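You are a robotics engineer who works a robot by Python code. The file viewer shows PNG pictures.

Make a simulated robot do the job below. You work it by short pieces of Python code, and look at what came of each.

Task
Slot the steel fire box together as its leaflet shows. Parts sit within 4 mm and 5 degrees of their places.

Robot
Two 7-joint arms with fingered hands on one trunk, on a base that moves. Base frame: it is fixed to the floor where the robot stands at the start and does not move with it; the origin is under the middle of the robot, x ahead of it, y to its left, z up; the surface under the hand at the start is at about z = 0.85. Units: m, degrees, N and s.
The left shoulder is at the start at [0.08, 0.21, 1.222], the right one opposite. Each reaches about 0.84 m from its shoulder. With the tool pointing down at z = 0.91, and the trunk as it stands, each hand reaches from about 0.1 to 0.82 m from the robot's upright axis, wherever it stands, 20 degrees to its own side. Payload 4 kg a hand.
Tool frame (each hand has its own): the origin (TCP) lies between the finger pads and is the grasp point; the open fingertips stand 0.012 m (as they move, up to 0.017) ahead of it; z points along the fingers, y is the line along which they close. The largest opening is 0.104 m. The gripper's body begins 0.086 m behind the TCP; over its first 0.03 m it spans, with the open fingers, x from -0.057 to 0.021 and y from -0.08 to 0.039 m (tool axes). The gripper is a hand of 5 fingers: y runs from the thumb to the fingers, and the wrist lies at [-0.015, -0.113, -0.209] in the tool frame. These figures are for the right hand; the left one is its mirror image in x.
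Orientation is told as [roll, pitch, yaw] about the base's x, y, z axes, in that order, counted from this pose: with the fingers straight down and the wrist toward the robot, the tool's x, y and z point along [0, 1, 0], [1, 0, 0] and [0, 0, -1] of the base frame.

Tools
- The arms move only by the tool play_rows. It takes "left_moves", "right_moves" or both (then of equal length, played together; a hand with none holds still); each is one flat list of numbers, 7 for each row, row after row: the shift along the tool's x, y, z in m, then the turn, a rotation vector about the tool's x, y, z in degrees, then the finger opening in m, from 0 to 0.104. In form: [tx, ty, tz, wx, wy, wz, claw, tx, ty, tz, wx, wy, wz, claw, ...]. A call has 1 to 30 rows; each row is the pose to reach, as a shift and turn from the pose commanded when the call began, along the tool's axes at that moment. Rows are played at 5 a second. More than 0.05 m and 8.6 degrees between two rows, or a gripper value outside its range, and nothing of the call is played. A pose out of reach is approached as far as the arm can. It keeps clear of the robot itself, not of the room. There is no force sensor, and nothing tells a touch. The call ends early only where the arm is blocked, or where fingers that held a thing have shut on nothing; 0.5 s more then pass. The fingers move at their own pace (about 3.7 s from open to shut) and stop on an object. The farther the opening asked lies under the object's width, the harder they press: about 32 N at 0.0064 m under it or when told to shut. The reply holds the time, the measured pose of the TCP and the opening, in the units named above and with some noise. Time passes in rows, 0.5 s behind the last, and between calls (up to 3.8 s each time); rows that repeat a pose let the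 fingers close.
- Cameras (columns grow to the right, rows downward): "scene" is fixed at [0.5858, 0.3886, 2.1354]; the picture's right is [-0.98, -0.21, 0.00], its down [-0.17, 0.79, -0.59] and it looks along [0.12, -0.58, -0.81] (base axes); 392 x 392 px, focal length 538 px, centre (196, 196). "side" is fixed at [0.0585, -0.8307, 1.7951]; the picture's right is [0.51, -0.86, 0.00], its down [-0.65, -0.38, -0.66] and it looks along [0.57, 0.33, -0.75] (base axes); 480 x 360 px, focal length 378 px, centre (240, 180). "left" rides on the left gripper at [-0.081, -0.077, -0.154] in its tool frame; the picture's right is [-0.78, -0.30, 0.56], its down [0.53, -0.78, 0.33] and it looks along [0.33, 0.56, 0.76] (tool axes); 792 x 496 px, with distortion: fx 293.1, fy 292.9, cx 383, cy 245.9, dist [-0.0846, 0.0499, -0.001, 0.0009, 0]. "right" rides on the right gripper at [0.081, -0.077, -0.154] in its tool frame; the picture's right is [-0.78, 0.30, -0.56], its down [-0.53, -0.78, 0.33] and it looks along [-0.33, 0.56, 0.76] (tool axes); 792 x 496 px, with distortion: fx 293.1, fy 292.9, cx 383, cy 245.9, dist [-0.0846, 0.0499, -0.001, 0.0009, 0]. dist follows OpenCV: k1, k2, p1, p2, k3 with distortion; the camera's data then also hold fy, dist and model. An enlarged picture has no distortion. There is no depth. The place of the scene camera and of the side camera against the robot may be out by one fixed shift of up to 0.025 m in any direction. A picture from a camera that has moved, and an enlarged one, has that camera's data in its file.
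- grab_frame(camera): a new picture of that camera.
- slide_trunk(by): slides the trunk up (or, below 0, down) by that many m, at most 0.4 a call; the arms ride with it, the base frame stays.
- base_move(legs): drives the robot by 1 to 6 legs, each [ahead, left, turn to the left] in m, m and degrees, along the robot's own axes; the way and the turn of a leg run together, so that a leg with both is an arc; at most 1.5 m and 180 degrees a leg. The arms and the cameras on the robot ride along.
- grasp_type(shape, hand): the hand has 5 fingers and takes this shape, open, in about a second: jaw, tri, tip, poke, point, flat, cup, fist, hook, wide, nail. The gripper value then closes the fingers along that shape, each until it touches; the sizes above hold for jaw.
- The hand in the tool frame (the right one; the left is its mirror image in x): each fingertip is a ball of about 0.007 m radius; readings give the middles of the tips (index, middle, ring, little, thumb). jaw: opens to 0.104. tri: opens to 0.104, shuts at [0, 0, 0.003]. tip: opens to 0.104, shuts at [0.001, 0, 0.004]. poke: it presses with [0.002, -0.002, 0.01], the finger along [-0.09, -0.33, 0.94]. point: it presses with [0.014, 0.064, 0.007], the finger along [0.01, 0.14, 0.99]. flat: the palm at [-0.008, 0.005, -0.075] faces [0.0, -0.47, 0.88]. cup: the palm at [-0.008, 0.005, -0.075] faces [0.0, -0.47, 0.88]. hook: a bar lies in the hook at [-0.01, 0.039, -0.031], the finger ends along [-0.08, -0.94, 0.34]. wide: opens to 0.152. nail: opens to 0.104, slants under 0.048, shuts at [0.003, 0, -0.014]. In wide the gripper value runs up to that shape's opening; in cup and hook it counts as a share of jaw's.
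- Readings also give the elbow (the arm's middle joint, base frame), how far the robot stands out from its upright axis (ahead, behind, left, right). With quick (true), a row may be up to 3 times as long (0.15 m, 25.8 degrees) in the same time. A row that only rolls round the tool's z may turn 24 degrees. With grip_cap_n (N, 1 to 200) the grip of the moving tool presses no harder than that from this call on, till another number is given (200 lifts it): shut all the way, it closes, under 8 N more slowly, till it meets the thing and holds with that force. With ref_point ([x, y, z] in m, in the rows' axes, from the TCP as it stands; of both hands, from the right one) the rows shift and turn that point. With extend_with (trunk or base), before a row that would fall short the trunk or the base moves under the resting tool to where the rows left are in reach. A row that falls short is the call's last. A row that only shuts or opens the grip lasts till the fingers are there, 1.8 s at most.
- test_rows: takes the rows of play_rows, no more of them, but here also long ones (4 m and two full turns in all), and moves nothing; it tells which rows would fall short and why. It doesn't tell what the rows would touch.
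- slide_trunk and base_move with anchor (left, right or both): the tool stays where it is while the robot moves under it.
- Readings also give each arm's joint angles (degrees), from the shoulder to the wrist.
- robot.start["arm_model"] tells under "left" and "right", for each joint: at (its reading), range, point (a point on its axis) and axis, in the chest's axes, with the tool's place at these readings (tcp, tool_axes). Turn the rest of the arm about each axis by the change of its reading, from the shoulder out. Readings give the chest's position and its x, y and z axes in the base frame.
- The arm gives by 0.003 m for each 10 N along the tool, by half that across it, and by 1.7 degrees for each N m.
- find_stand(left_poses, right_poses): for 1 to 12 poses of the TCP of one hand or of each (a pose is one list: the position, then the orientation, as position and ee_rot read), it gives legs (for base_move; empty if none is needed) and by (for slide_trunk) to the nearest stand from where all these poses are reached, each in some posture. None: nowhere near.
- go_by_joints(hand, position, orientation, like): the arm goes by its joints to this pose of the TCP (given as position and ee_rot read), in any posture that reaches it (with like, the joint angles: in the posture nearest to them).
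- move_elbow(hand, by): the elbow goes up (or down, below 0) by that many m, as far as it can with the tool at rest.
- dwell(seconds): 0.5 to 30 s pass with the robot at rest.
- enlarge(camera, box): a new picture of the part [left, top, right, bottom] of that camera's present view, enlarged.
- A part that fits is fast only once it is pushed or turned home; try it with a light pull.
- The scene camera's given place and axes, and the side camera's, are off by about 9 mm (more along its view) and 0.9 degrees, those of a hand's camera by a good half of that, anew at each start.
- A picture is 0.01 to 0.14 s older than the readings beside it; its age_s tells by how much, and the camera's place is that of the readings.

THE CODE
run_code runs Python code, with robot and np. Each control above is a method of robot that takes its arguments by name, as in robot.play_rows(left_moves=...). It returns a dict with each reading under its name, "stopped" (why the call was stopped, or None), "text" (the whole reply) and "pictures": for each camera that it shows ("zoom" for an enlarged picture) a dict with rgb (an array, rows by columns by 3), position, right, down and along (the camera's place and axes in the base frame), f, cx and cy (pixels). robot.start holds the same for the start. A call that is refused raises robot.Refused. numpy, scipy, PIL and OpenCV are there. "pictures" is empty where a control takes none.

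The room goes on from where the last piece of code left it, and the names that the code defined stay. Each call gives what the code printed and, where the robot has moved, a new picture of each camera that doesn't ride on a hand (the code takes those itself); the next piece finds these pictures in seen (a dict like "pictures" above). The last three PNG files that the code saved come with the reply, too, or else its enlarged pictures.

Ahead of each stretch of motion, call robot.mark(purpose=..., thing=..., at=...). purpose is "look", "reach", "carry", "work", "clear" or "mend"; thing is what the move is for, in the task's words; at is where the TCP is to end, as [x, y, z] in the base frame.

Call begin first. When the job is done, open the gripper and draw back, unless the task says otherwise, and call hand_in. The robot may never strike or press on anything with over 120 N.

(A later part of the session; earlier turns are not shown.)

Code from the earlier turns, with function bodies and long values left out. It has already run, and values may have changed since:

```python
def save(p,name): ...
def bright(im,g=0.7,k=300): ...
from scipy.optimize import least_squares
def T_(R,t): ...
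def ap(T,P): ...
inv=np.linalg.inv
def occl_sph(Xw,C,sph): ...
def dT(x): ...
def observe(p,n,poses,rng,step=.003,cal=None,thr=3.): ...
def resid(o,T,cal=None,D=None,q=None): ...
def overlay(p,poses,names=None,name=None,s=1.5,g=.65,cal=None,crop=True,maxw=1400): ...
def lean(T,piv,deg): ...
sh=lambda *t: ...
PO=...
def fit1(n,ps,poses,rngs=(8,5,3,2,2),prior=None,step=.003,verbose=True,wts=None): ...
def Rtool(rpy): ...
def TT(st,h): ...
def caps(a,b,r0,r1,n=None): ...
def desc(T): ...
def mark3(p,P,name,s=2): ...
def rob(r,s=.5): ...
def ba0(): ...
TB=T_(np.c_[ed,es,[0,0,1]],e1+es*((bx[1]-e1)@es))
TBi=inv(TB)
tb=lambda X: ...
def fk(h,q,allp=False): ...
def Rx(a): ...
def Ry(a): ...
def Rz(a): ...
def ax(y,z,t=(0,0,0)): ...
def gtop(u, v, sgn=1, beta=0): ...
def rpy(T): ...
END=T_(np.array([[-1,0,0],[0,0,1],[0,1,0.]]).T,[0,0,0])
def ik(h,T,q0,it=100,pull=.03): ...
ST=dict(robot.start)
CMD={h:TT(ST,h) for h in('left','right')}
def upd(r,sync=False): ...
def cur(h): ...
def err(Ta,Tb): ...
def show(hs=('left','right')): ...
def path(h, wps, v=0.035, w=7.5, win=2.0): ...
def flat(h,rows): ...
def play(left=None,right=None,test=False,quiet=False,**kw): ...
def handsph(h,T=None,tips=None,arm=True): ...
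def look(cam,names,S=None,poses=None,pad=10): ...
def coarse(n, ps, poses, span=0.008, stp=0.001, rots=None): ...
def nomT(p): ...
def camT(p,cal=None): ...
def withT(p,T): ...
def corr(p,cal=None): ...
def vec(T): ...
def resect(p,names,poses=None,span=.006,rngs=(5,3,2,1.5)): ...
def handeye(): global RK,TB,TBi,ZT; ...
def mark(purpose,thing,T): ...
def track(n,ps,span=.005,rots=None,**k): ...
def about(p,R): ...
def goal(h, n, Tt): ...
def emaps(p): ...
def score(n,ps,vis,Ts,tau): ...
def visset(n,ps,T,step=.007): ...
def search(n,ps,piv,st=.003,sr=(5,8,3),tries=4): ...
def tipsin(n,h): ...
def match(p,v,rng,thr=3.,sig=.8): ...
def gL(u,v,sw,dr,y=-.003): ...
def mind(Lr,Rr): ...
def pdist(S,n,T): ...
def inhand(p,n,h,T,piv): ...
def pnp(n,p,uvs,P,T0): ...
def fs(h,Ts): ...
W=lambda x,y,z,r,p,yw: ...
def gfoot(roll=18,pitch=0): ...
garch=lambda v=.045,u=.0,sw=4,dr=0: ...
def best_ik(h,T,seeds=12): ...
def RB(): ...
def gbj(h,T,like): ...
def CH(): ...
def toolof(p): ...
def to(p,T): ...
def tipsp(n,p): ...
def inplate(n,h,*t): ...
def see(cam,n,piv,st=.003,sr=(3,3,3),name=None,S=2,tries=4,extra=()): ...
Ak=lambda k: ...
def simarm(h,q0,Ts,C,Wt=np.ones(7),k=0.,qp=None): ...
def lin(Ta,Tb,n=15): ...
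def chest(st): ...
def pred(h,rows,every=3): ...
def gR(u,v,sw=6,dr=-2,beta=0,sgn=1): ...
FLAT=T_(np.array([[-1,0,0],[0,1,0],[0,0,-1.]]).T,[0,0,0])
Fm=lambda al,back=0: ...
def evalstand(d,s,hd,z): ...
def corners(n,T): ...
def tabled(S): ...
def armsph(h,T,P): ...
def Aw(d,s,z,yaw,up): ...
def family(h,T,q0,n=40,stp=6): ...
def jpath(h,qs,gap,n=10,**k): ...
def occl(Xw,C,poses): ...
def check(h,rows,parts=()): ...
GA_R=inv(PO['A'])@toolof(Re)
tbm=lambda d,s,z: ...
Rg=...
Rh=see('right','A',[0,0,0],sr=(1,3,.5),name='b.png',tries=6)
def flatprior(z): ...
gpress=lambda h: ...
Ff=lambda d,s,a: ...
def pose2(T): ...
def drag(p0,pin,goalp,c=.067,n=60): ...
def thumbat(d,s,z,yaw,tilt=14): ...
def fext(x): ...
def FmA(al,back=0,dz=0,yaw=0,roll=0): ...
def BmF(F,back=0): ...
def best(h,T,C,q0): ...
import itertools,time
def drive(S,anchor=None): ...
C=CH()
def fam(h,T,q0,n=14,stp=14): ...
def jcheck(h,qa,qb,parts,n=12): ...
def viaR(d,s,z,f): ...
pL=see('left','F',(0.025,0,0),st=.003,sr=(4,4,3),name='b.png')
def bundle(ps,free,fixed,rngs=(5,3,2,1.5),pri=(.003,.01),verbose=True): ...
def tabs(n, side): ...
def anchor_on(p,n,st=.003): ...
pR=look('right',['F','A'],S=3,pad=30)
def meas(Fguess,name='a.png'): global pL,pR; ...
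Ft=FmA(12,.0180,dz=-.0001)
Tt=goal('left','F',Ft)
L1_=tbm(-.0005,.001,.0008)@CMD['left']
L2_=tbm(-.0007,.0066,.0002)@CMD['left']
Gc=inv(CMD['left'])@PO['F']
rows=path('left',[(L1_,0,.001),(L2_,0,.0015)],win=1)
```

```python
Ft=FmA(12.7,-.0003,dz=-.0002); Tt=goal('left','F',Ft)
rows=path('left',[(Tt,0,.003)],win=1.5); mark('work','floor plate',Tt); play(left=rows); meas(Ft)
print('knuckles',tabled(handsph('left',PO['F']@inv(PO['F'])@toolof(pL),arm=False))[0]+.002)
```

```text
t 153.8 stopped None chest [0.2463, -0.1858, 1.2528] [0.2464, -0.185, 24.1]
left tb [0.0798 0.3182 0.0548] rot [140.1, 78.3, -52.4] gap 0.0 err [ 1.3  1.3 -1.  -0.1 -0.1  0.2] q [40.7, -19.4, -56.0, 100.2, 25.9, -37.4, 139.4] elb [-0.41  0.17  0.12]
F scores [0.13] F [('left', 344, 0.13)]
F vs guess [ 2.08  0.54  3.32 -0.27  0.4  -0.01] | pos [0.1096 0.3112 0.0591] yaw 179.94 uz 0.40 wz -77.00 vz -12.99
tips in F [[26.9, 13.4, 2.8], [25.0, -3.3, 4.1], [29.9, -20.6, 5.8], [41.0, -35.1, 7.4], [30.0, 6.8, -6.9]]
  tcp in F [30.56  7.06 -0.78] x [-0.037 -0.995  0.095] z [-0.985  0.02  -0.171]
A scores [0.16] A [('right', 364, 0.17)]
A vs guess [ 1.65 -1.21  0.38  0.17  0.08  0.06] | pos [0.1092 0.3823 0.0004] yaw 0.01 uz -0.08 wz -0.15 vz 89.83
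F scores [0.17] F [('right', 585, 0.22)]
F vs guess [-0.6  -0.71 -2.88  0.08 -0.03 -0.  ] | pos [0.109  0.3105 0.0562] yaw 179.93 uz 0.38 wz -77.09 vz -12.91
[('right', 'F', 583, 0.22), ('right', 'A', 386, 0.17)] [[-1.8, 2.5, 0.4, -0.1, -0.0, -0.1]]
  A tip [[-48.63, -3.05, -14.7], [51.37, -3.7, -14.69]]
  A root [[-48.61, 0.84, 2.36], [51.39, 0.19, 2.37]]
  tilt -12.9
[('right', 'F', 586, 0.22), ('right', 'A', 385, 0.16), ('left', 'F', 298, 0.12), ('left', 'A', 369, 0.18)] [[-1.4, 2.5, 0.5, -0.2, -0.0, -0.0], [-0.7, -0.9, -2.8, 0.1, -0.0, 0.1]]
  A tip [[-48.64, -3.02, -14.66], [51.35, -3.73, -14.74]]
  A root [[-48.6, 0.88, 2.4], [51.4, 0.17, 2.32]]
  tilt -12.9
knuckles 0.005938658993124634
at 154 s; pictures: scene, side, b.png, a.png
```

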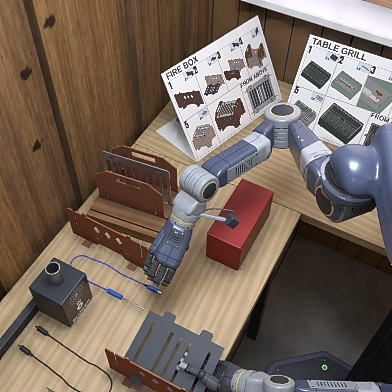

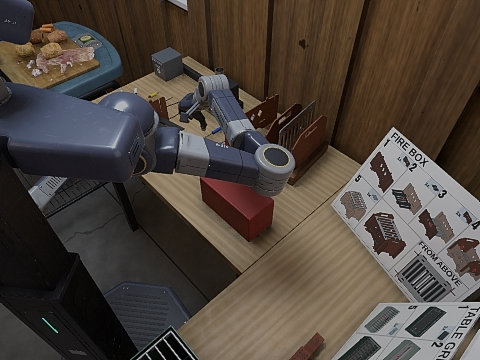

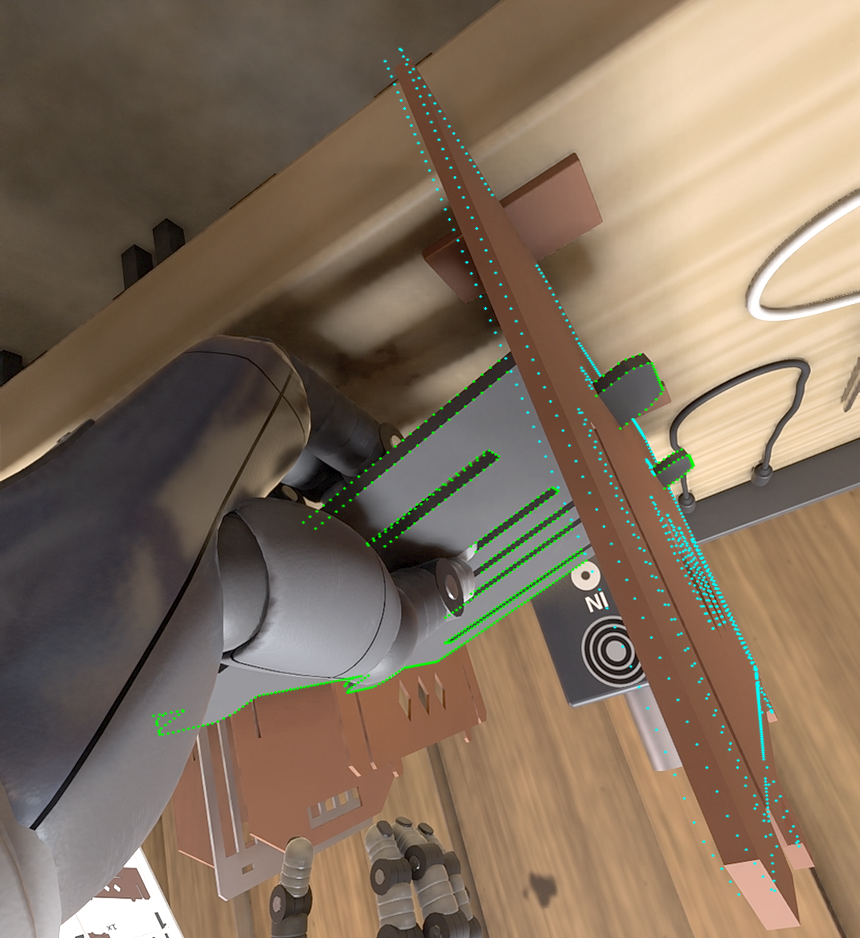

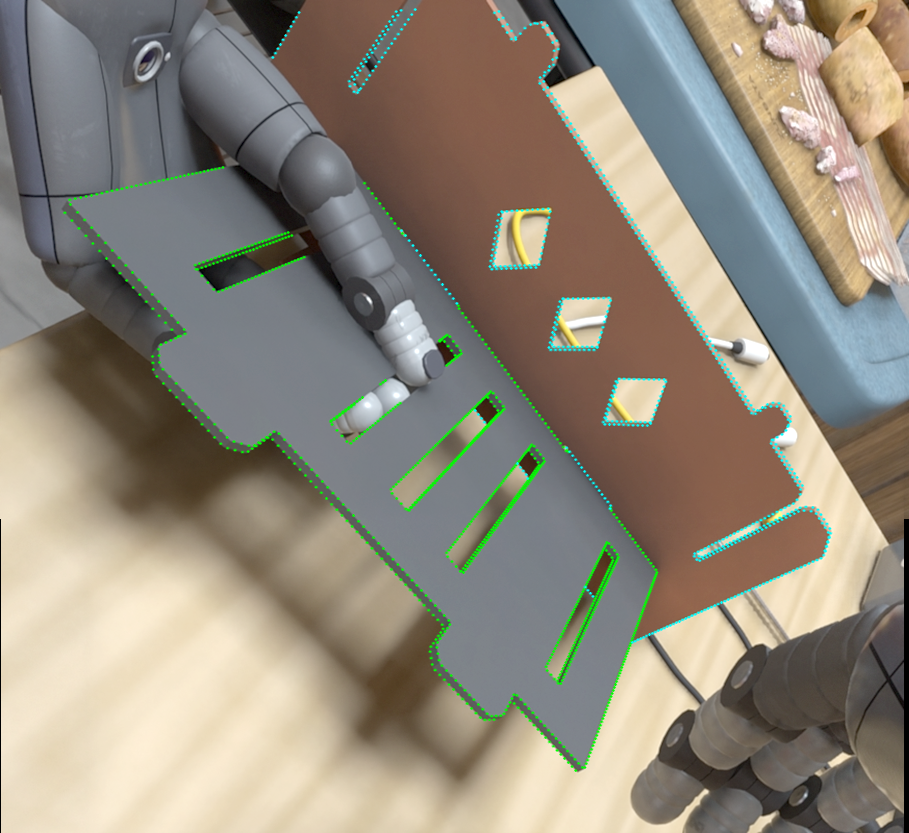

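```python
for n in ['GA_R','GA_up','g1','g2','gAR','gB']:
    x=globals()[n]
    if getattr(x,'shape',None)==(4,4): print(n,np.round(x[:3],3).tolist())
for n in['Rd','Re','Rg','Rh','Ri']:
    x=globals()[n]
    if isinstance(x,dict): print(n,x['st']['t'],x['st']['right_fingertips'])
save(bright(Rg['nat']['rgb'],.6,290),'a.png'); save(bright(Rh['nat']['rgb'],.6,290),'b.png')
print(desc(TBi@PO['B']))
```

```text
GA_R [[-0.97, -0.24, 0.034, -0.006], [-0.105, 0.292, -0.951, 0.075], [0.219, -0.926, -0.309, 0.001]]
GA_up [[-0.975, -0.214, 0.052, -0.006], [-0.076, 0.108, -0.991, 0.075], [0.206, -0.971, -0.122, -0.001]]
g1 [[-0.964, -0.132, 0.232, 0.73], [-0.067, 0.962, 0.266, 0.017], [-0.259, 0.241, -0.935, 0.947]]
g2 [[-0.964, -0.132, 0.232, 0.73], [-0.067, 0.962, 0.266, 0.017], [-0.259, 0.241, -0.935, 0.938]]
gAR [[-0.99, -0.139, 0.0, -0.016], [-0.005, 0.035, -0.999, 0.074], [0.139, -0.99, -0.035, -0.001]]
gB [[0.984, 0.144, -0.104, 0.0], [-0.111, 0.037, -0.993, 0.059], [-0.139, 0.989, 0.052, 0.001]]
Rd 86.7 [[0.008, 0.007, 0.0025], [-0.011, 0.0042, 0.0031], [-0.0276, 0.0017, -0.001], [-0.042, 0.004, -0.0119], [0.0023, -0.0059, 0.0011]]
Re 89.4 [[0.0047, 0.0067, 0.0031], [-0.0101, 0.0016, 0.0018], [-0.0281, 0.0003, 0.0003], [-0.042, 0.004, -0.0119], [0.0, -0.007, 0.0018]]
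Rg 96.2 [[0.0053, 0.0064, 0.0023], [-0.0122, -0.0003, 0.0021], [-0.0271, -0.0015, -0.0008], [-0.0414, 0.0025, -0.0134], [-0.0013, 0.001, -0.0012]]
Rh 98.8 [[0.0063, 0.0255, 0.0041], [-0.0111, 0.0257, 0.0039], [-0.0277, 0.0266, -0.0002], [-0.044, 0.0269, -0.0116], [-0.0004, -0.0257, 0.0027]]
Ri 105.2 [[0.0062, 0.0507, 0.0042], [-0.0115, 0.0501, 0.0043], [-0.0274, 0.0515, 0.0009], [-0.0437, 0.051, -0.0152], [-0.0003, -0.0511, 0.0029]]
pos [0.4141 0.1109 0.    ] yaw 178.48 uz -0.00 wz 0.00 vz 90.00
at 154 s; pictures: a.png, b.png
```

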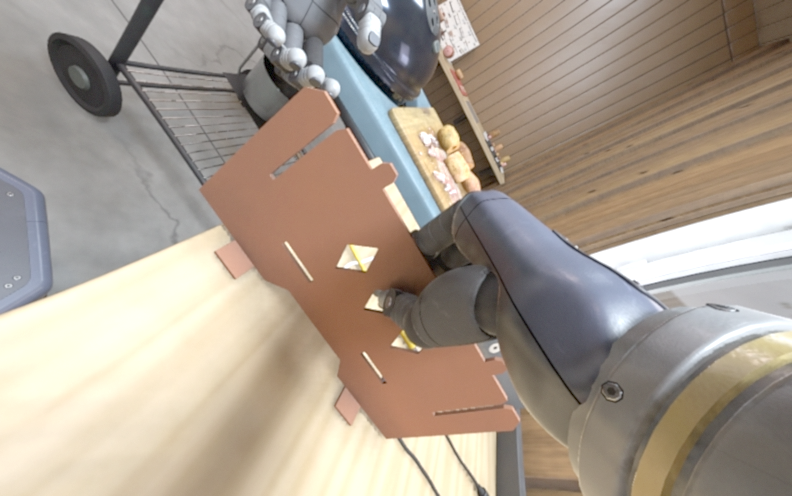

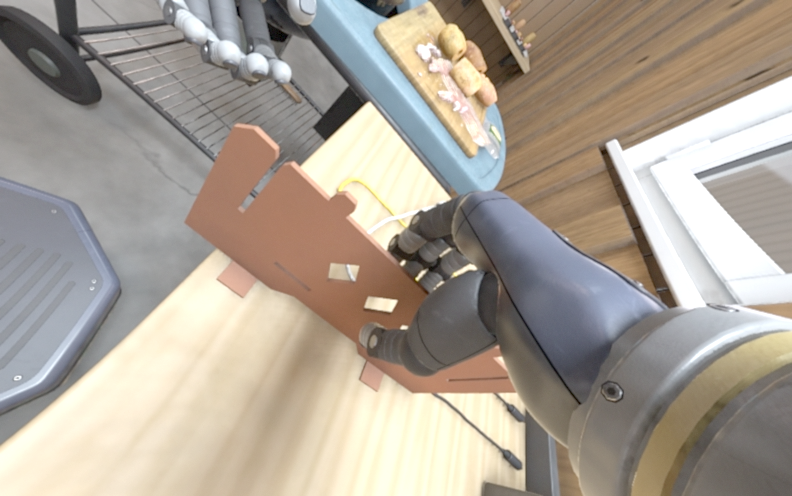

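```python
keep=dict(PO); PO['F']=Ff(.3,-.5,0); PO['A']=toolof(Rg)@inv(GA_R)@sh(0,-.008,0); Rg['air']=True
search('A',[Rg],(0,.085,0),st=.004,sr=(5,5,4)); GS=inv(PO['A'])@toolof(Rg); PO.update(keep)
print(np.round(GS,4)); print(np.round(ap(GS,Rg['st']['right_fingertips'])*1000,1))
GSB=Ry(180)@GS; print(np.round(GSB,3))
s_=least_squares(lambda x:err(gR(*x),GSB),[0,.085,15,-15,0]); print(np.round(s_.x,4),np.round(s_.fun,2))
```

```text
A scores [0.19] A [('right', 477, 0.19)]
A vs guess [-19.38  -4.88  -1.01  -1.05   8.84  -5.79] | pos [ 0.1086  0.3831 -0.0001] yaw 0.48 uz 0.24 wz 1.10 vz 88.88
[[-0.9158 -0.3728  0.1494  0.0005]
 [-0.2576  0.2599 -0.9307  0.0816]
 [ 0.3082 -0.8908 -0.334  -0.0012]
 [ 0.      0.      0.      1.    ]]
[[ -6.4  79.8  -6. ]
 [ 12.1  82.7  -5.4]
 [ 25.7  88.9  -7.9]
 [ 35.4 105.4 -11.7]
 [  1.1  83.3  -2.1]]
[[ 0.916  0.373 -0.149 -0.   ]
 [-0.258  0.26  -0.931  0.082]
 [-0.308  0.891  0.334  0.001]
 [ 0.     0.     0.     1.   ]]
[ -0.0013   0.0785  19.076  -19.4432   9.1203] [-0.   -0.   -1.28  0.07 -0.02  0.  ]
at 154 s; pictures: none, as the robot has not moved
```

```python
print(desc(TBi@PO['E1']))
def gBd(sw,dr,beta,u=.0003,v=.0825,w=.0):   # thumb's end place (0,0,0 in tool) in the diamond
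    T=gR(0,0,sw,dr,beta); T[:3,3]=[u,v,w]; return T
op=np.array([[0.0063,0.0255,0.0041],[-0.0111,0.0257,0.0039],[-0.0277,0.0266,-0.0002],[-0.044,0.0269,-0.0116],[-0.0004,-0.0257,0.0027]])
for sw,dr,beta in itertools.product((10,17),(-3,-8,-13,-18),(0,10,20)):
    T=PO['B']@gBd(sw,dr,beta); q,e,m,P=ik('right',inv(C)@T,[60,76,-96,48,122,-56,-88],pull=0); S=np.vstack([handsph('right',T,op,arm=False),caps(*ap(C,P[[5,3]]),.05,.06)])
    print(sw,dr,beta,[round(float(pdist(S,n,PO[n])),3) for n in('B','E1','G','E2')],np.round(q),round(e,4))
```

```text
pos [ 0.4285 -0.0248  0.009 ] yaw -173.57 uz 0.00 wz -1.54 vz 88.46
10 -3 0 [0.013, 0.035, 0.057, 0.1] [ 50.  79. -93.  28. 128. -75. -91.] 0.0
10 -3 10 [0.013, 0.039, 0.061, 0.103] [ 59.  79. -95.  46. 123. -61. -88.] 0.0
10 -3 20 [0.013, 0.04, 0.059, 0.109] [ 65.  79. -98.  59. 118. -49. -87.] 0.0
10 -8 0 [0.013, 0.021, 0.039, 0.083] [ 51.  77. -91.  27. 131. -75. -94.] 0.0
10 -8 10 [0.012, 0.026, 0.044, 0.086] [ 60.  76. -92.  44. 126. -63. -93.] 0.0
10 -8 20 [0.009, 0.026, 0.043, 0.09] [ 66.  76. -94.  57. 121. -51. -94.] 0.0
10 -13 0 [0.01, 0.008, 0.022, 0.064] [ 52.  75. -88.  26. 133. -77. -98.] 0.0
10 -13 10 [0.008, 0.012, 0.026, 0.067] [ 61.  74. -89.  42. 129. -64. -99.] 0.0
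10 -13 20 [0.006, 0.012, 0.027, 0.07] [  67.   73.  -91.   55.  124.  -54. -101.] 0.0
10 -18 0 [0.007, -0.006, 0.004, 0.044] [  53.   73.  -85.   23.  135.  -78. -102.] 0.0
10 -18 10 [0.006, -0.002, 0.009, 0.048] [  61.   72.  -87.   40.  131.  -67. -104.] 0.0
10 -18 20 [0.002, -0.001, 0.01, 0.05] [  68.   70.  -88.   52.  127.  -57. -107.] 0.0
17 -3 0 [0.012, 0.037, 0.059, 0.106] [ 44.  79. -92.  18. 129. -82. -99.] 0.0
17 -3 10 [0.012, 0.042, 0.065, 0.106] [ 55.  79. -94.  40. 124. -67. -96.] 0.0
17 -3 20 [0.011, 0.044, 0.063, 0.111] [ 62.  79. -97.  55. 119. -55. -94.] 0.0
17 -8 0 [0.011, 0.023, 0.041, 0.087] [  46.   77.  -90.   17.  131.  -83. -103.] 0.0
17 -8 10 [0.009, 0.029, 0.048, 0.088] [  57.   77.  -91.   39.  126.  -69. -100.] 0.0
17 -8 20 [0.007, 0.031, 0.048, 0.092] [  64.   76.  -93.   53.  121.  -57. -100.] 0.0
17 -13 0 [0.008, 0.01, 0.024, 0.067] [  47.   76.  -87.   16.  133.  -84. -107.] 0.0
17 -13 10 [0.006, 0.015, 0.03, 0.071] [  57.   75.  -89.   37.  129.  -70. -105.] 0.0
17 -13 20 [0.003, 0.017, 0.033, 0.073] [  65.   74.  -90.   51.  124.  -59. -107.] 0.0
17 -18 0 [0.005, -0.004, 0.007, 0.047] [  47.   74.  -85.   13.  136.  -86. -111.] 0.0
17 -18 10 [0.003, 0.002, 0.013, 0.053] [  58.   73.  -86.   34.  131.  -73. -110.] 0.0
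17 -18 20 [-0.0, 0.003, 0.015, 0.053] [  65.   71.  -87.   48.  127.  -62. -113.] 0.0
at 154 s; pictures: none, as the robot has not moved
```

```python
gB1=gBd(16,-10,12)
Tg=PO['B']@gB1; Tp=tbm(-.004,0,.058)@Tg
rows=path('right',[(tbm(-.07,.003,.085)@Tg,.044),(Tp,.044,.025)]); c,t_=check('right',rows,['B','E1','G'])
if 'every row' in t_:
    mark('reach','second side plate',Tg); play(right=rows)
    pR=see('right','B',(0,.06,0),st=.003,sr=(.5,1,.5),name='a.png')
```

```text
right elbow [[0.1, -0.25, 0.32], [0.11, -0.23, 0.32], [0.15, -0.18, 0.32], [0.15, -0.17, 0.32]] q end [ 61.  75. -75.  49. 111. -74. -91.] min marg [28. 49. 58. 39. 53. 41. 81.] err 0.0000
10 rows; table/side/box/grill [0.123 0.256 0.121 0.252] other arm 0.160 {'B': np.float64(0.021), 'E1': np.float64(0.07), 'G': np.float64(0.082)} every row is in reach
t 156.6 stopped None chest [0.2472, -0.1868, 1.2545] [0.2464, -0.185, 24.1]
right tb [0.4118 0.1094 0.1395] rot [-14.3, -6.1, 90.8] gap 0.0444 err [ 2.  -1.5 -1.  -0.   0.1 -0.1] q [61.6, 74.7, -73.8, 50.1, 109.6, -73.9, -90.5] elb [ 0.15 -0.17  0.32]
B scores [0.11] B [('right', 469, 0.17)]
B vs guess [ 0.37 -0.46 -0.75  0.21  0.09 -0.01] | pos [ 0.4145  0.1104 -0.0007] yaw 178.46 uz 0.10 wz 0.21 vz 89.77
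tips in B [[15.1, 136.4, 24.7], [0.1, 140.1, 30.0], [-14.4, 147.0, 33.3], [-25.0, 163.7, 36.9], [-7.2, 133.3, -30.2]]
  tcp in B [  1.78 138.69  -2.13] x [ 0.93  -0.246 -0.272] z [-0.205 -0.964  0.169]
at 157 s; pictures: scene, side, a.png
```

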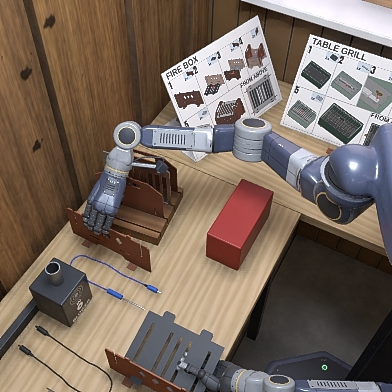

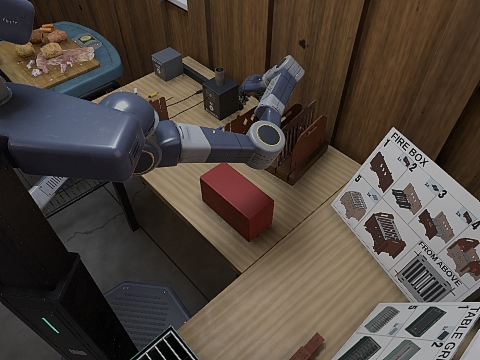

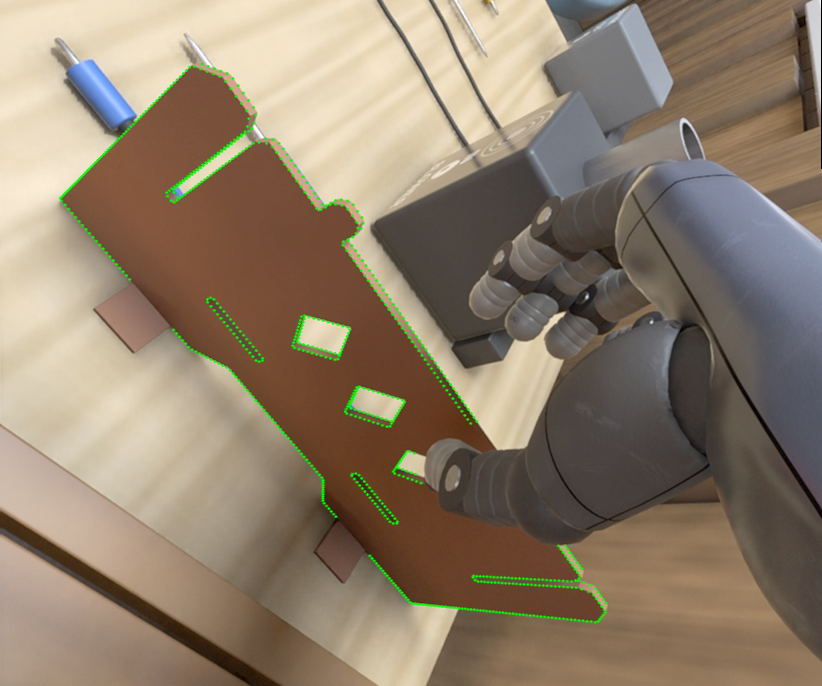

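```python
gB1=gBd(16,-11,12,u=.001,v=.0825,w=.0008)
Tg=to(pR,PO['B']@gB1)
rows=path('right',[(tbm(0,0,.015)@Tg,.034,.02),(Tg,.02,.008)]); c,t_=check('right',rows,['E1','G'])
mark('reach','second side plate',Tg); play(right=rows)
pR=see('right','B',(0,.06,0),st=.002,sr=(.5,1,.5),name='a.png')
```

```text
right elbow [[0.15, -0.17, 0.31], [0.14, -0.16, 0.29], [0.14, -0.16, 0.29]] q end [ 59.  69. -74.  44. 110. -71. -98.] min marg [46. 50. 73. 42. 54. 41. 74.] err 0.0000
6 rows; table/side/box/grill [0.068 0.246 0.116 0.266] other arm 0.271 {'E1': np.float64(0.023), 'G': np.float64(0.034)} every row is in reach
t 158.4 stopped None chest [0.2472, -0.1868, 1.2544] [0.2464, -0.185, 24.1]
right tb [0.4117 0.113  0.0832] rot [-14.4, -7.0, 90.9] gap 0.0194 err [ 1.1 -0.9 -1.2 -0.4  0.2 -0.2] q [59.9, 69.3, -74.6, 45.2, 109.4, -70.6, -97.0] elb [ 0.14 -0.17  0.29]
B scores [0.14] B [('right', 446, 0.19)]
B vs guess [ 0.52 -0.28  0.01 -0.13  0.03  0.08] | pos [ 0.415   0.1102 -0.0007] yaw 178.55 uz 0.12 wz 0.08 vz 89.85
tips in B [[11.7, 78.4, 16.7], [-4.5, 82.9, 20.6], [-19.2, 89.6, 23.7], [-30.4, 107.0, 27.5], [-4.8, 77.3, -15.6]]
  tcp in B [ 1.15 81.97  0.59] x [ 0.931 -0.248 -0.267] z [-0.203 -0.962  0.185]
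at 158 s; pictures: scene, side, a.png
```

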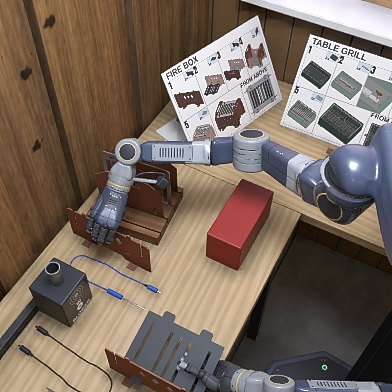

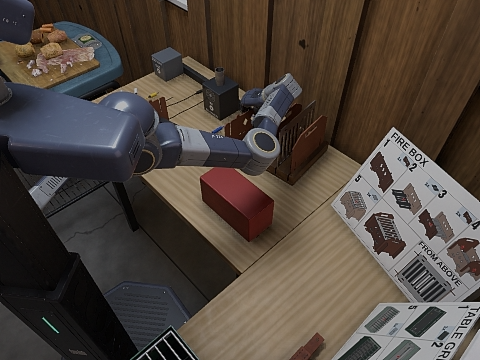

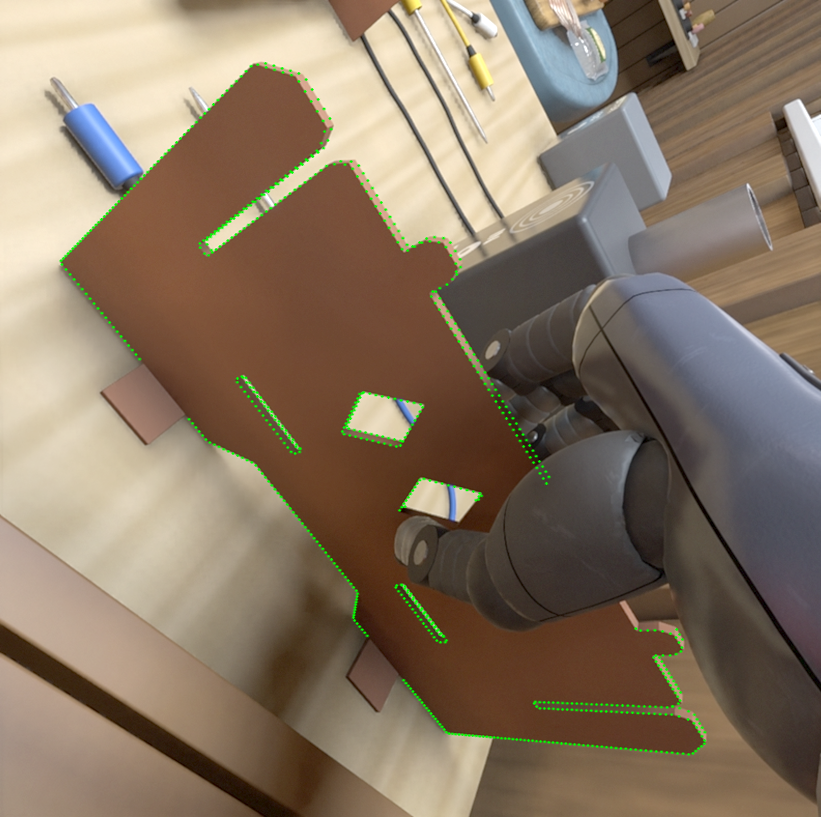

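```python
Tc=inplate('B','right',.0005,.0022,.0004); rows=[(Tc,0.0)]*5
mark('reach','second side plate',Tc); play(right=rows,grip_cap_n=28); B0=PO['B'].copy()
pR=see('right','B',(0,.06,0),st=.002,sr=(2,3,1),name='a.png'); print(ST['right_fingertips'],ST['left_fingertips'])
```

```text
t 159.9 stopped None chest [0.2483, -0.1856, 1.2535] [0.2464, -0.1851, 24.1]
right tb [0.411  0.1142 0.0847] rot [-14.4, -7.1, 90.9] gap 0.0 err [ 0.9 -0.2 -1.9 -0.3  0.3 -0.2] q [60.2, 69.3, -74.6, 45.9, 109.3, -70.6, -96.6] elb [ 0.14 -0.17  0.29]
B scores [0.14] B [('right', 476, 0.2)]
B vs guess [ 0.37  0.21 -0.01 -0.14 -0.08 -0.19] | pos [ 0.4154  0.1104 -0.0007] yaw 178.36 uz 0.04 wz -0.06 vz 89.93
tips in B [[8.3, 78.1, 5.2], [-9.5, 83.2, 7.2], [-24.0, 89.9, 7.5], [-34.7, 105.8, 11.0], [-0.6, 80.9, -2.3]]
  tcp in B [ 0.97 83.14  0.62] x [ 0.931 -0.248 -0.266] z [-0.202 -0.961  0.19 ]
[[0.0069, 0.0059, 0.0042], [-0.0115, 0.0031, 0.0033], [-0.0268, -0.0002, -0.0001], [-0.0416, 0.0018, -0.0126], [-0.0001, -0.0035, 0.0019]] [[-0.0059, 0.0057, 0.0028], [0.011, 0.0047, 0.0044], [0.0282, 0.0038, -0.001], [0.0423, 0.002, -0.0125], [0.0004, -0.0061, 0.0024]]
at 160 s; pictures: scene, side, a.png
```

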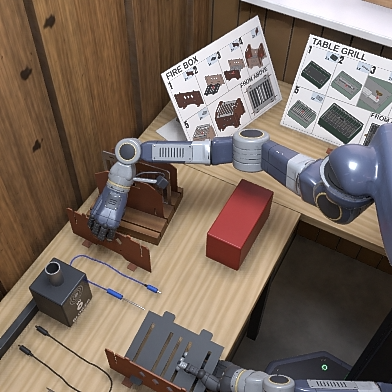

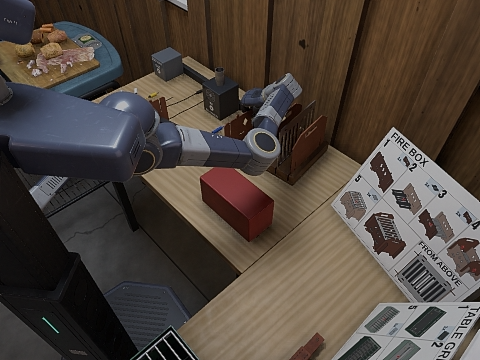

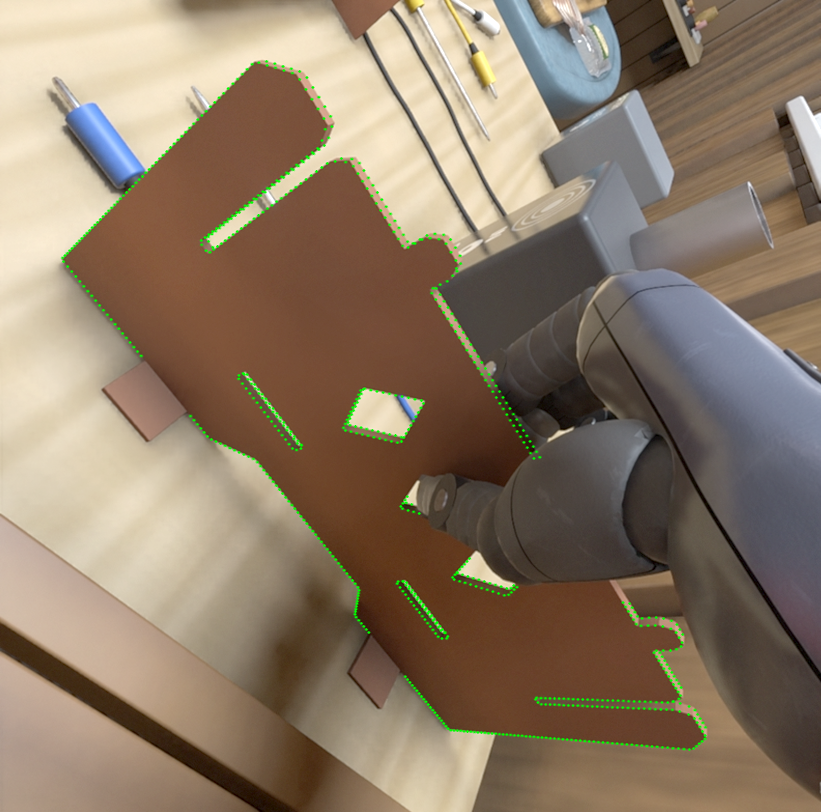

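```python
R0_=CMD['right']; B0=PO['B'].copy(); pv=R0_[:3,3]
def leanB(T,a): return about(T[:3,3],T_((TB@Rx(a)@TBi)[:3,:3],[0,0,0]))@T    # a>0: wrist to the right
rows=path('right',[(tbm(0,0,.012)@leanB(R0_,2),0,.004),(tbm(-.02,0,.04)@leanB(R0_,5),0,.01)]); c,t_=check('right',rows,['E1','G'])
mark('carry','second side plate',rows[-1][0]); play(right=rows)
PO['B']=tbm(-.02,0,.037)@B0
pR=see('right','B',(0,.083,0),st=.002,sr=(5,4,3),name='a.png'); print(ST['right_fingertips'])
```

```text
right elbow [[0.14, -0.16, 0.29], [0.14, -0.17, 0.29], [0.13, -0.19, 0.29], [0.13, -0.19, 0.29]] q end [ 66.  69. -73.  55. 111. -72. -93.] min marg [41. 54. 73. 43. 53. 43. 74.] err 0.0000
9 rows; table/side/box/grill [0.073 0.236 0.115 0.261] other arm 0.271 {'E1': np.float64(0.026), 'G': np.float64(0.036)} every row is in reach
t 162.1 stopped None chest [0.2487, -0.1858, 1.2543] [0.2464, -0.185, 24.1]
right tb [0.3905 0.1135 0.1249] rot [-16.1, -12.5, 91.1] gap 0.0 err [ 0.4 -0.9 -1.7  0.4  0.2 -0.3] q [66.6, 68.9, -73.2, 56.0, 111.8, -71.1, -93.0] elb [ 0.12 -0.19  0.29]
B scores [0.13] B [('right', 455, 0.18)]
B vs guess [-3.64  3.05  3.52  0.98  0.03 -2.69] | pos [0.3917 0.1134 0.0398] yaw 175.68 uz 0.12 wz 0.91 vz 89.08
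tips in B [[4.8, 78.9, 5.5], [-13.1, 84.2, 5.0], [-27.7, 89.4, 6.0], [-37.0, 106.8, 10.4], [-1.4, 82.2, 0.8]]
  tcp in B [-1.71 83.44  0.09] x [ 0.919 -0.266 -0.29 ] z [-0.187 -0.943  0.273]
[[0.0056, 0.0063, 0.0046], [-0.0121, 0.0007, 0.0028], [-0.0272, -0.0024, 0.0009], [-0.0416, 0.0018, -0.0126], [0.0004, 0.0005, 0.0013]]
at 162 s; pictures: scene, side, a.png
```

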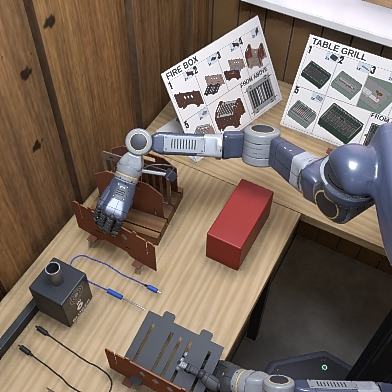

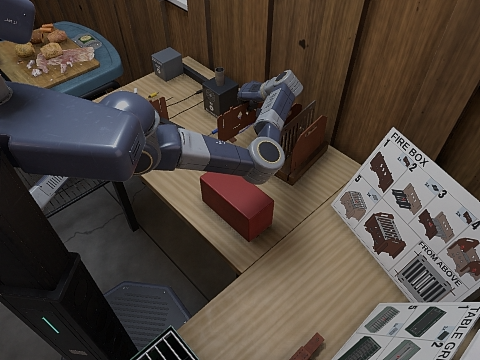

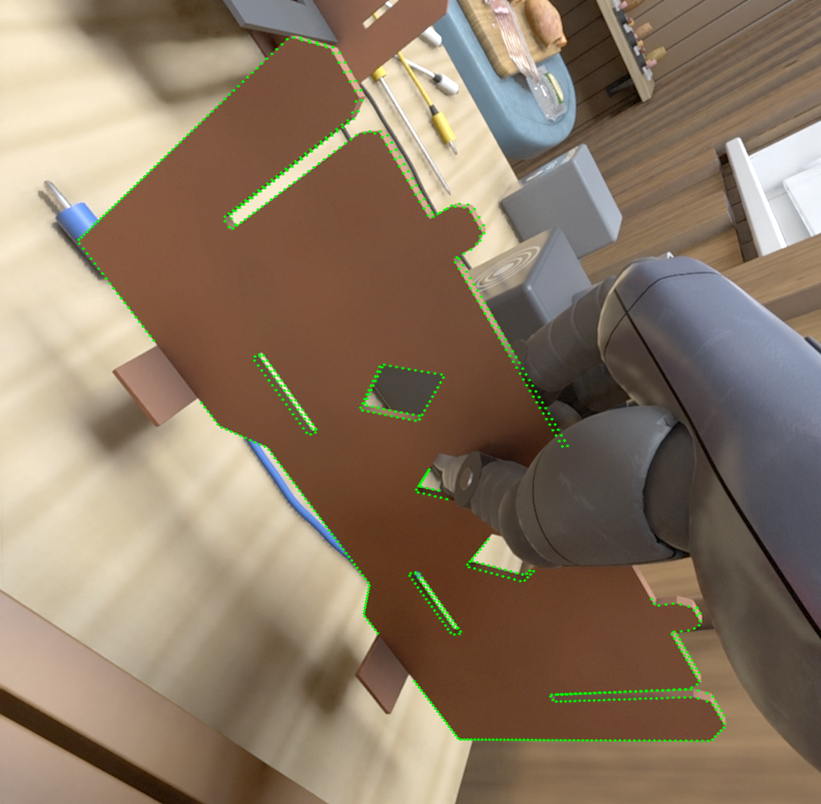

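```python
def Bm(back,tau=0,dz=0,yaw=0):
    X=PO['F']@inv(FLAT); al=-np.degrees(np.arcsin((TBi@X)[2,1]))
    return X@sh(0,-.075-back,dz)@Rz(yaw)@Rx(al-tau)@sh(0,0,-.0395)@END
Bt=Bm(.028,0); Tt=goal('right','B',Bt); Gc=inv(CMD['right'])@PO['B']
rows=path('right',[(tbm(-.02,.003,.003)@CMD['right'],0,.012),(tbm(.05,-.035,.004)@Tt,0,.026),(tbm(.004,-.014,.002)@Tt,0,.014),(Tt,0,.006)],win=3); c,t_=check('right',rows,['E1','G','F'])
if 'every row' in t_:
    mark('carry','second side plate',Tt); play(right=rows)
    PO['B']=Bt; Fk=PO['F'].copy()
    pR=see('right','B',(0,.083,0),st=.003,sr=(4,3,3),name='a.png',extra=['A','F']); print(ST['right_fingertips'])
    pL=see('left','F',(0.025,0,0),st=.002,sr=(1,1,1),name='b.png',extra=['B']); FL_=PO['F'].copy(); PO['F']=Fk
    pS=look('scene',['A','F','B']); overlay(pS,PO,['B','F','A'],'c.png',s=1)
```

```text
right elbow [[0.13, -0.19, 0.29], [0.1, -0.22, 0.28], [0.07, -0.24, 0.26], [0.06, -0.25, 0.26], [0.06, -0.24, 0.25], [0.07, -0.23, 0.25]] q end [ 81.  59. -97. 118.  78. -51. -44.] min marg [22. 55. 50. 29. 52. 44. 79.] err 0.0000
20 rows; table/side/box/grill [0.112 0.191 0.079 0.22 ] other arm 0.074 {'E1': np.float64(0.047), 'G': np.float64(0.056), 'F': np.float64(0.043)} every row is in reach
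t 166.5 stopped None chest [0.2468, -0.1868, 1.2549] [0.2464, -0.185, 24.1]
right tb [0.1088 0.2126 0.1268] rot [-15.6, -11.6, 95.7] gap 0.0 err [1.1 0.3 0.3 0.3 0.1 0.1] q [81.1, 60.4, -97.3, 118.3, 79.0, -50.1, -43.9] elb [ 0.07 -0.24  0.25]
B scores [0.15] B [('right', 477, 0.17)]
B vs guess [-1.69 -4.29  1.03 -1.97  0.9   3.81] | pos [0.1073 0.2058 0.0407] yaw -176.23 uz 1.37 wz -1.94 vz 87.62
tips in B [[5.0, 79.3, 6.5], [-12.1, 84.3, 4.9], [-28.8, 92.1, 6.8], [-38.4, 108.1, 8.0], [-1.3, 82.6, 1.6]]
  tcp in B [-3.04 83.84  0.67] x [ 0.929 -0.292 -0.226] z [-0.22  -0.93   0.295]
[[0.0075, 0.0068, 0.0042], [-0.0095, 0.0014, 0.0028], [-0.0277, -0.0001, -0.0002], [-0.0416, 0.0018, -0.0126], [0.0018, 0.0011, 0.001]]
F scores [0.13] F [('left', 346, 0.12)]
F vs guess [ 0.45  0.88  3.27 -0.51 -0.14  0.11] | pos [0.1095 0.3114 0.0595] yaw -179.90 uz 0.27 wz -76.60 vz -13.40
tips in F [[26.8, 13.3, 4.1], [25.6, -3.6, 4.3], [29.8, -20.9, 6.3], [41.0, -35.3, 8.0], [29.0, 5.8, -6.8]]
  tcp in F [30.36  6.78 -0.43] x [-0.032 -0.994  0.102] z [-0.986  0.015 -0.168]
at 166 s; pictures: scene, side, a.png, b.png, c.png
```

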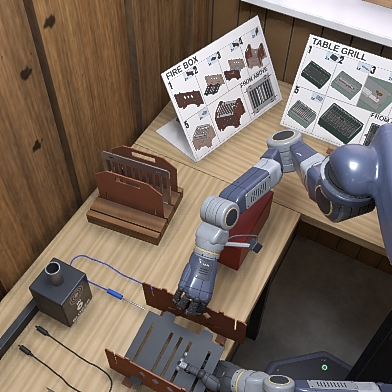

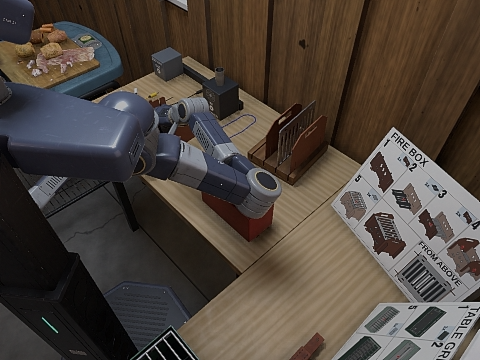

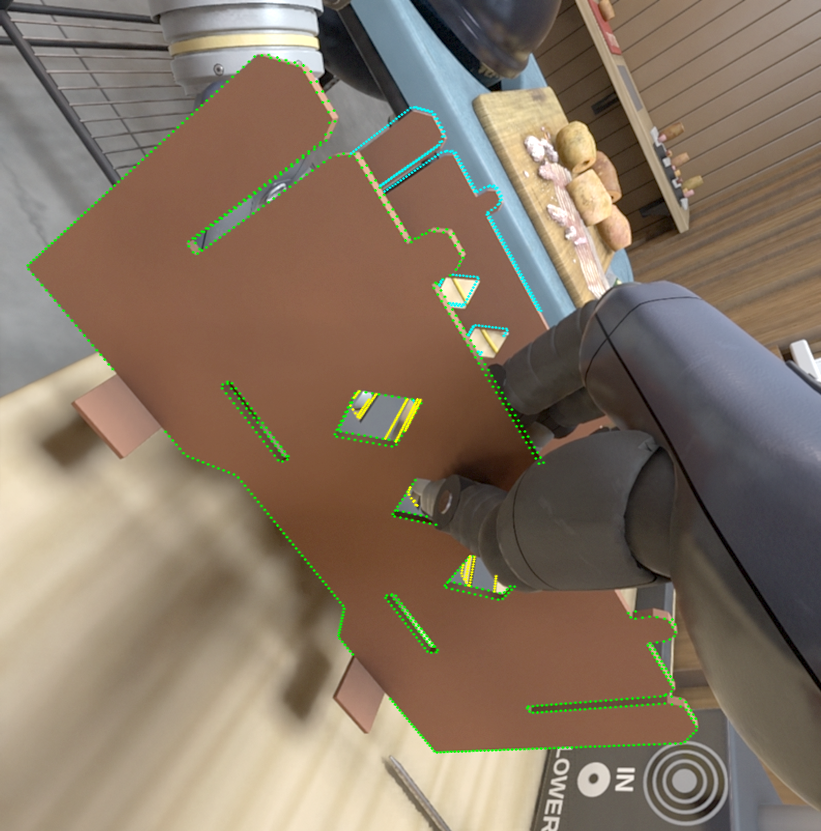

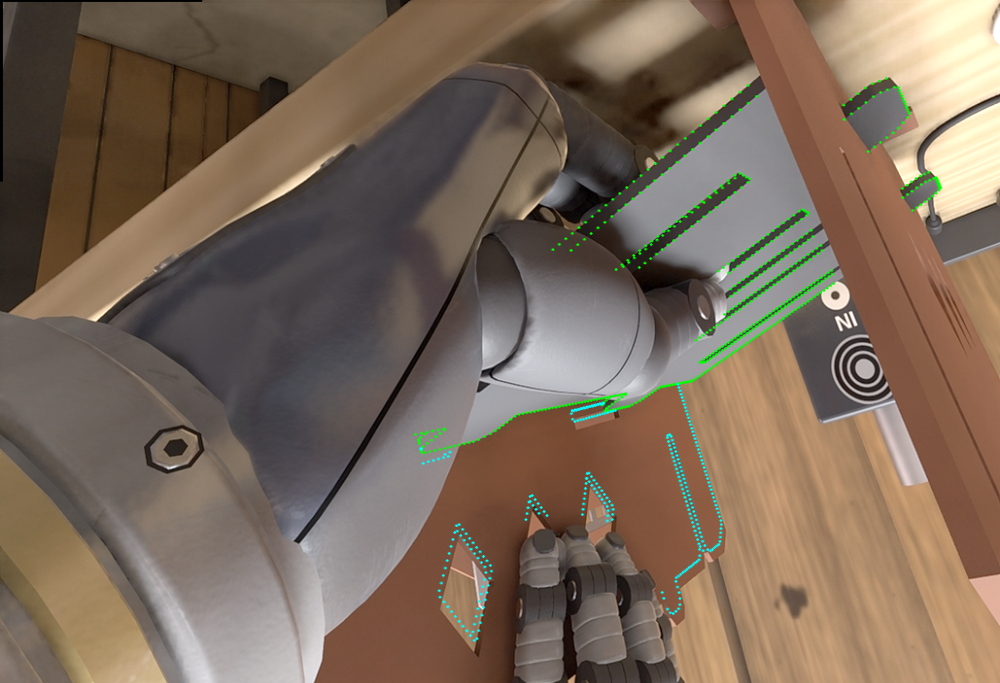

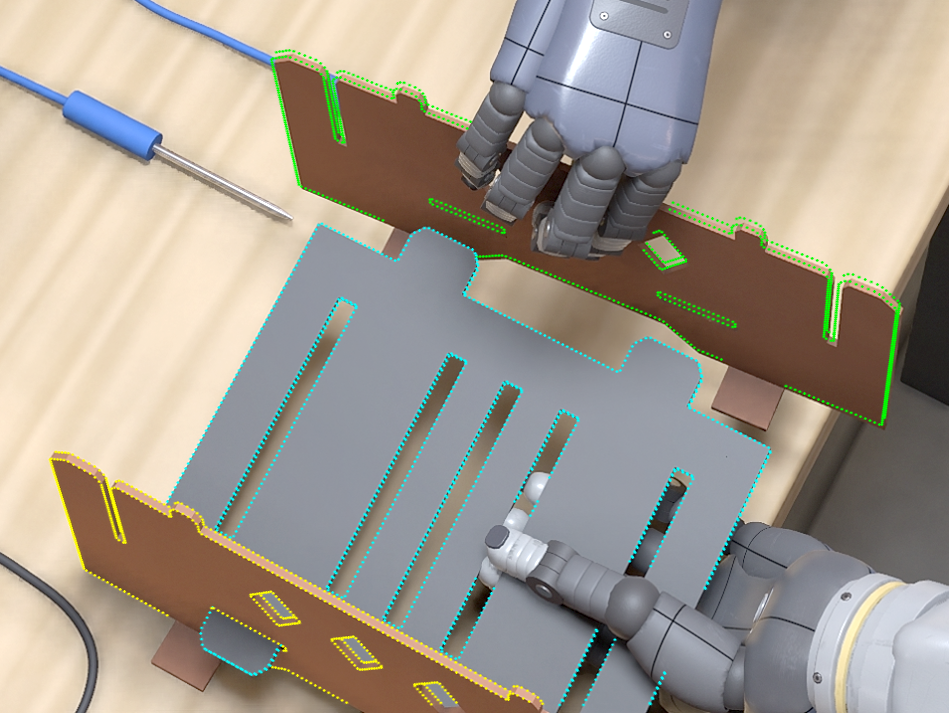

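```python
hist=[]
def measB(Bguess,pics=True):
    global pR,pL,pS,GB
    Fk=PO['F'].copy(); PO['B']=Bguess
    pR=see('right','B',(0,.083,0),st=.002,sr=(4,4,2),S=3,extra=['A']); GB=inv(PO['B'])@toolof(pR); hist.append(GB)
    pL=look('left',['F','B','A'],S=2,pad=30); pL['air']=True; pL['nom']=camT(pL); search('F',[pL],(0.025,0,0),st=.002,sr=(1,1,1)); tipsp('F',pL); pL['fix']=Fk@inv(PO['F'])@camT(pL); PO['F']=Fk
    pS=look('scene',['A','F','B'])
    print('ages',[p['nat'].get('age_s') for p in(pR,pL)])
    bundle([pR,pL,pS],['F','B'],['A'],rngs=(6,4,3,2,1.5)); tabs('A',1); tabs('B',-1); print(desc(TBi@PO['B']))
    if pics:
        overlay(pR,PO,['B','F','A'],'a.png',s=1,crop=False,maxw=1000); overlay(pL,PO,['B','F','A'],'b.png',s=1,crop=False,maxw=1100); overlay(pS,PO,['B','F','A'],'c.png',s=1)
upd(robot.dwell(seconds=1.5)); measB(PO['B'])
```

```text
B scores [0.17] B [('right', 519, 0.17)]
B vs guess [-0.09  3.64  0.    2.15  0.07 -3.58] | pos [0.1072 0.2095 0.0407] yaw -179.75 uz 1.36 wz 0.20 vz 88.62
tips in B [[6.1, 78.1, 4.6], [-11.8, 84.0, 5.2], [-28.2, 91.6, 6.2], [-37.8, 107.6, 10.8], [-1.2, 82.5, 1.1]]
  tcp in B [-3.05 83.72  0.35] x [ 0.913 -0.282 -0.294] z [-0.203 -0.941  0.271]
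F scores [0.14] F [('left', 344, 0.13)]
F vs guess [ 0.47  0.71  3.54 -0.84 -0.33  0.23] | pos [0.1096 0.3112 0.0597] yaw -179.78 uz 0.08 wz -76.26 vz -13.74
tips in F [[26.8, 13.7, 4.1], [25.3, -4.4, 6.1], [29.7, -20.4, 6.5], [40.9, -34.8, 8.2], [28.9, 6.2, -6.8]]
  tcp in F [30.29  7.2  -0.42] x [-0.032 -0.994  0.109] z [-0.986  0.014 -0.165]
ages [0.028, 0.023]
[('right', 'F', 95, 0.18), ('right', 'B', 502, 0.16), ('right', 'A', 121, 0.18), ('left', 'F', 305, 0.14), ('left', 'B', 175, 0.09), ('left', 'A', 404, 0.18), ('scene', 'F', 467, 0.16), ('scene', 'B', 380, 0.1), ('scene', 'A', 355, 0.14)] [[-1.5, 2.2, 0.8, -0.1, -0.0, 0.0], [-0.7, -0.8, -2.7, 0.1, 0.0, 0.1], [-0.1, 0.7, -0.0, -0.0, -0.0, 0.0]]
  A tip [[-49.01, -3.84, -14.19], [50.99, -4.09, -14.83]]
  A root [[-48.89, 0.28, 2.81], [51.11, 0.03, 2.18]]
  tilt -13.6
  B tip [[46.45, -3.79, 12.35], [-53.53, -1.81, 12.43]]
  B root [[46.38, -7.94, 29.35], [-53.6, -5.95, 29.43]]
  tilt 13.7
pos [0.1053 0.2108 0.0413] yaw -179.74 uz 1.28 wz 0.08 vz 88.71
at 168 s; pictures: scene, side, a.png, b.png, c.png
```

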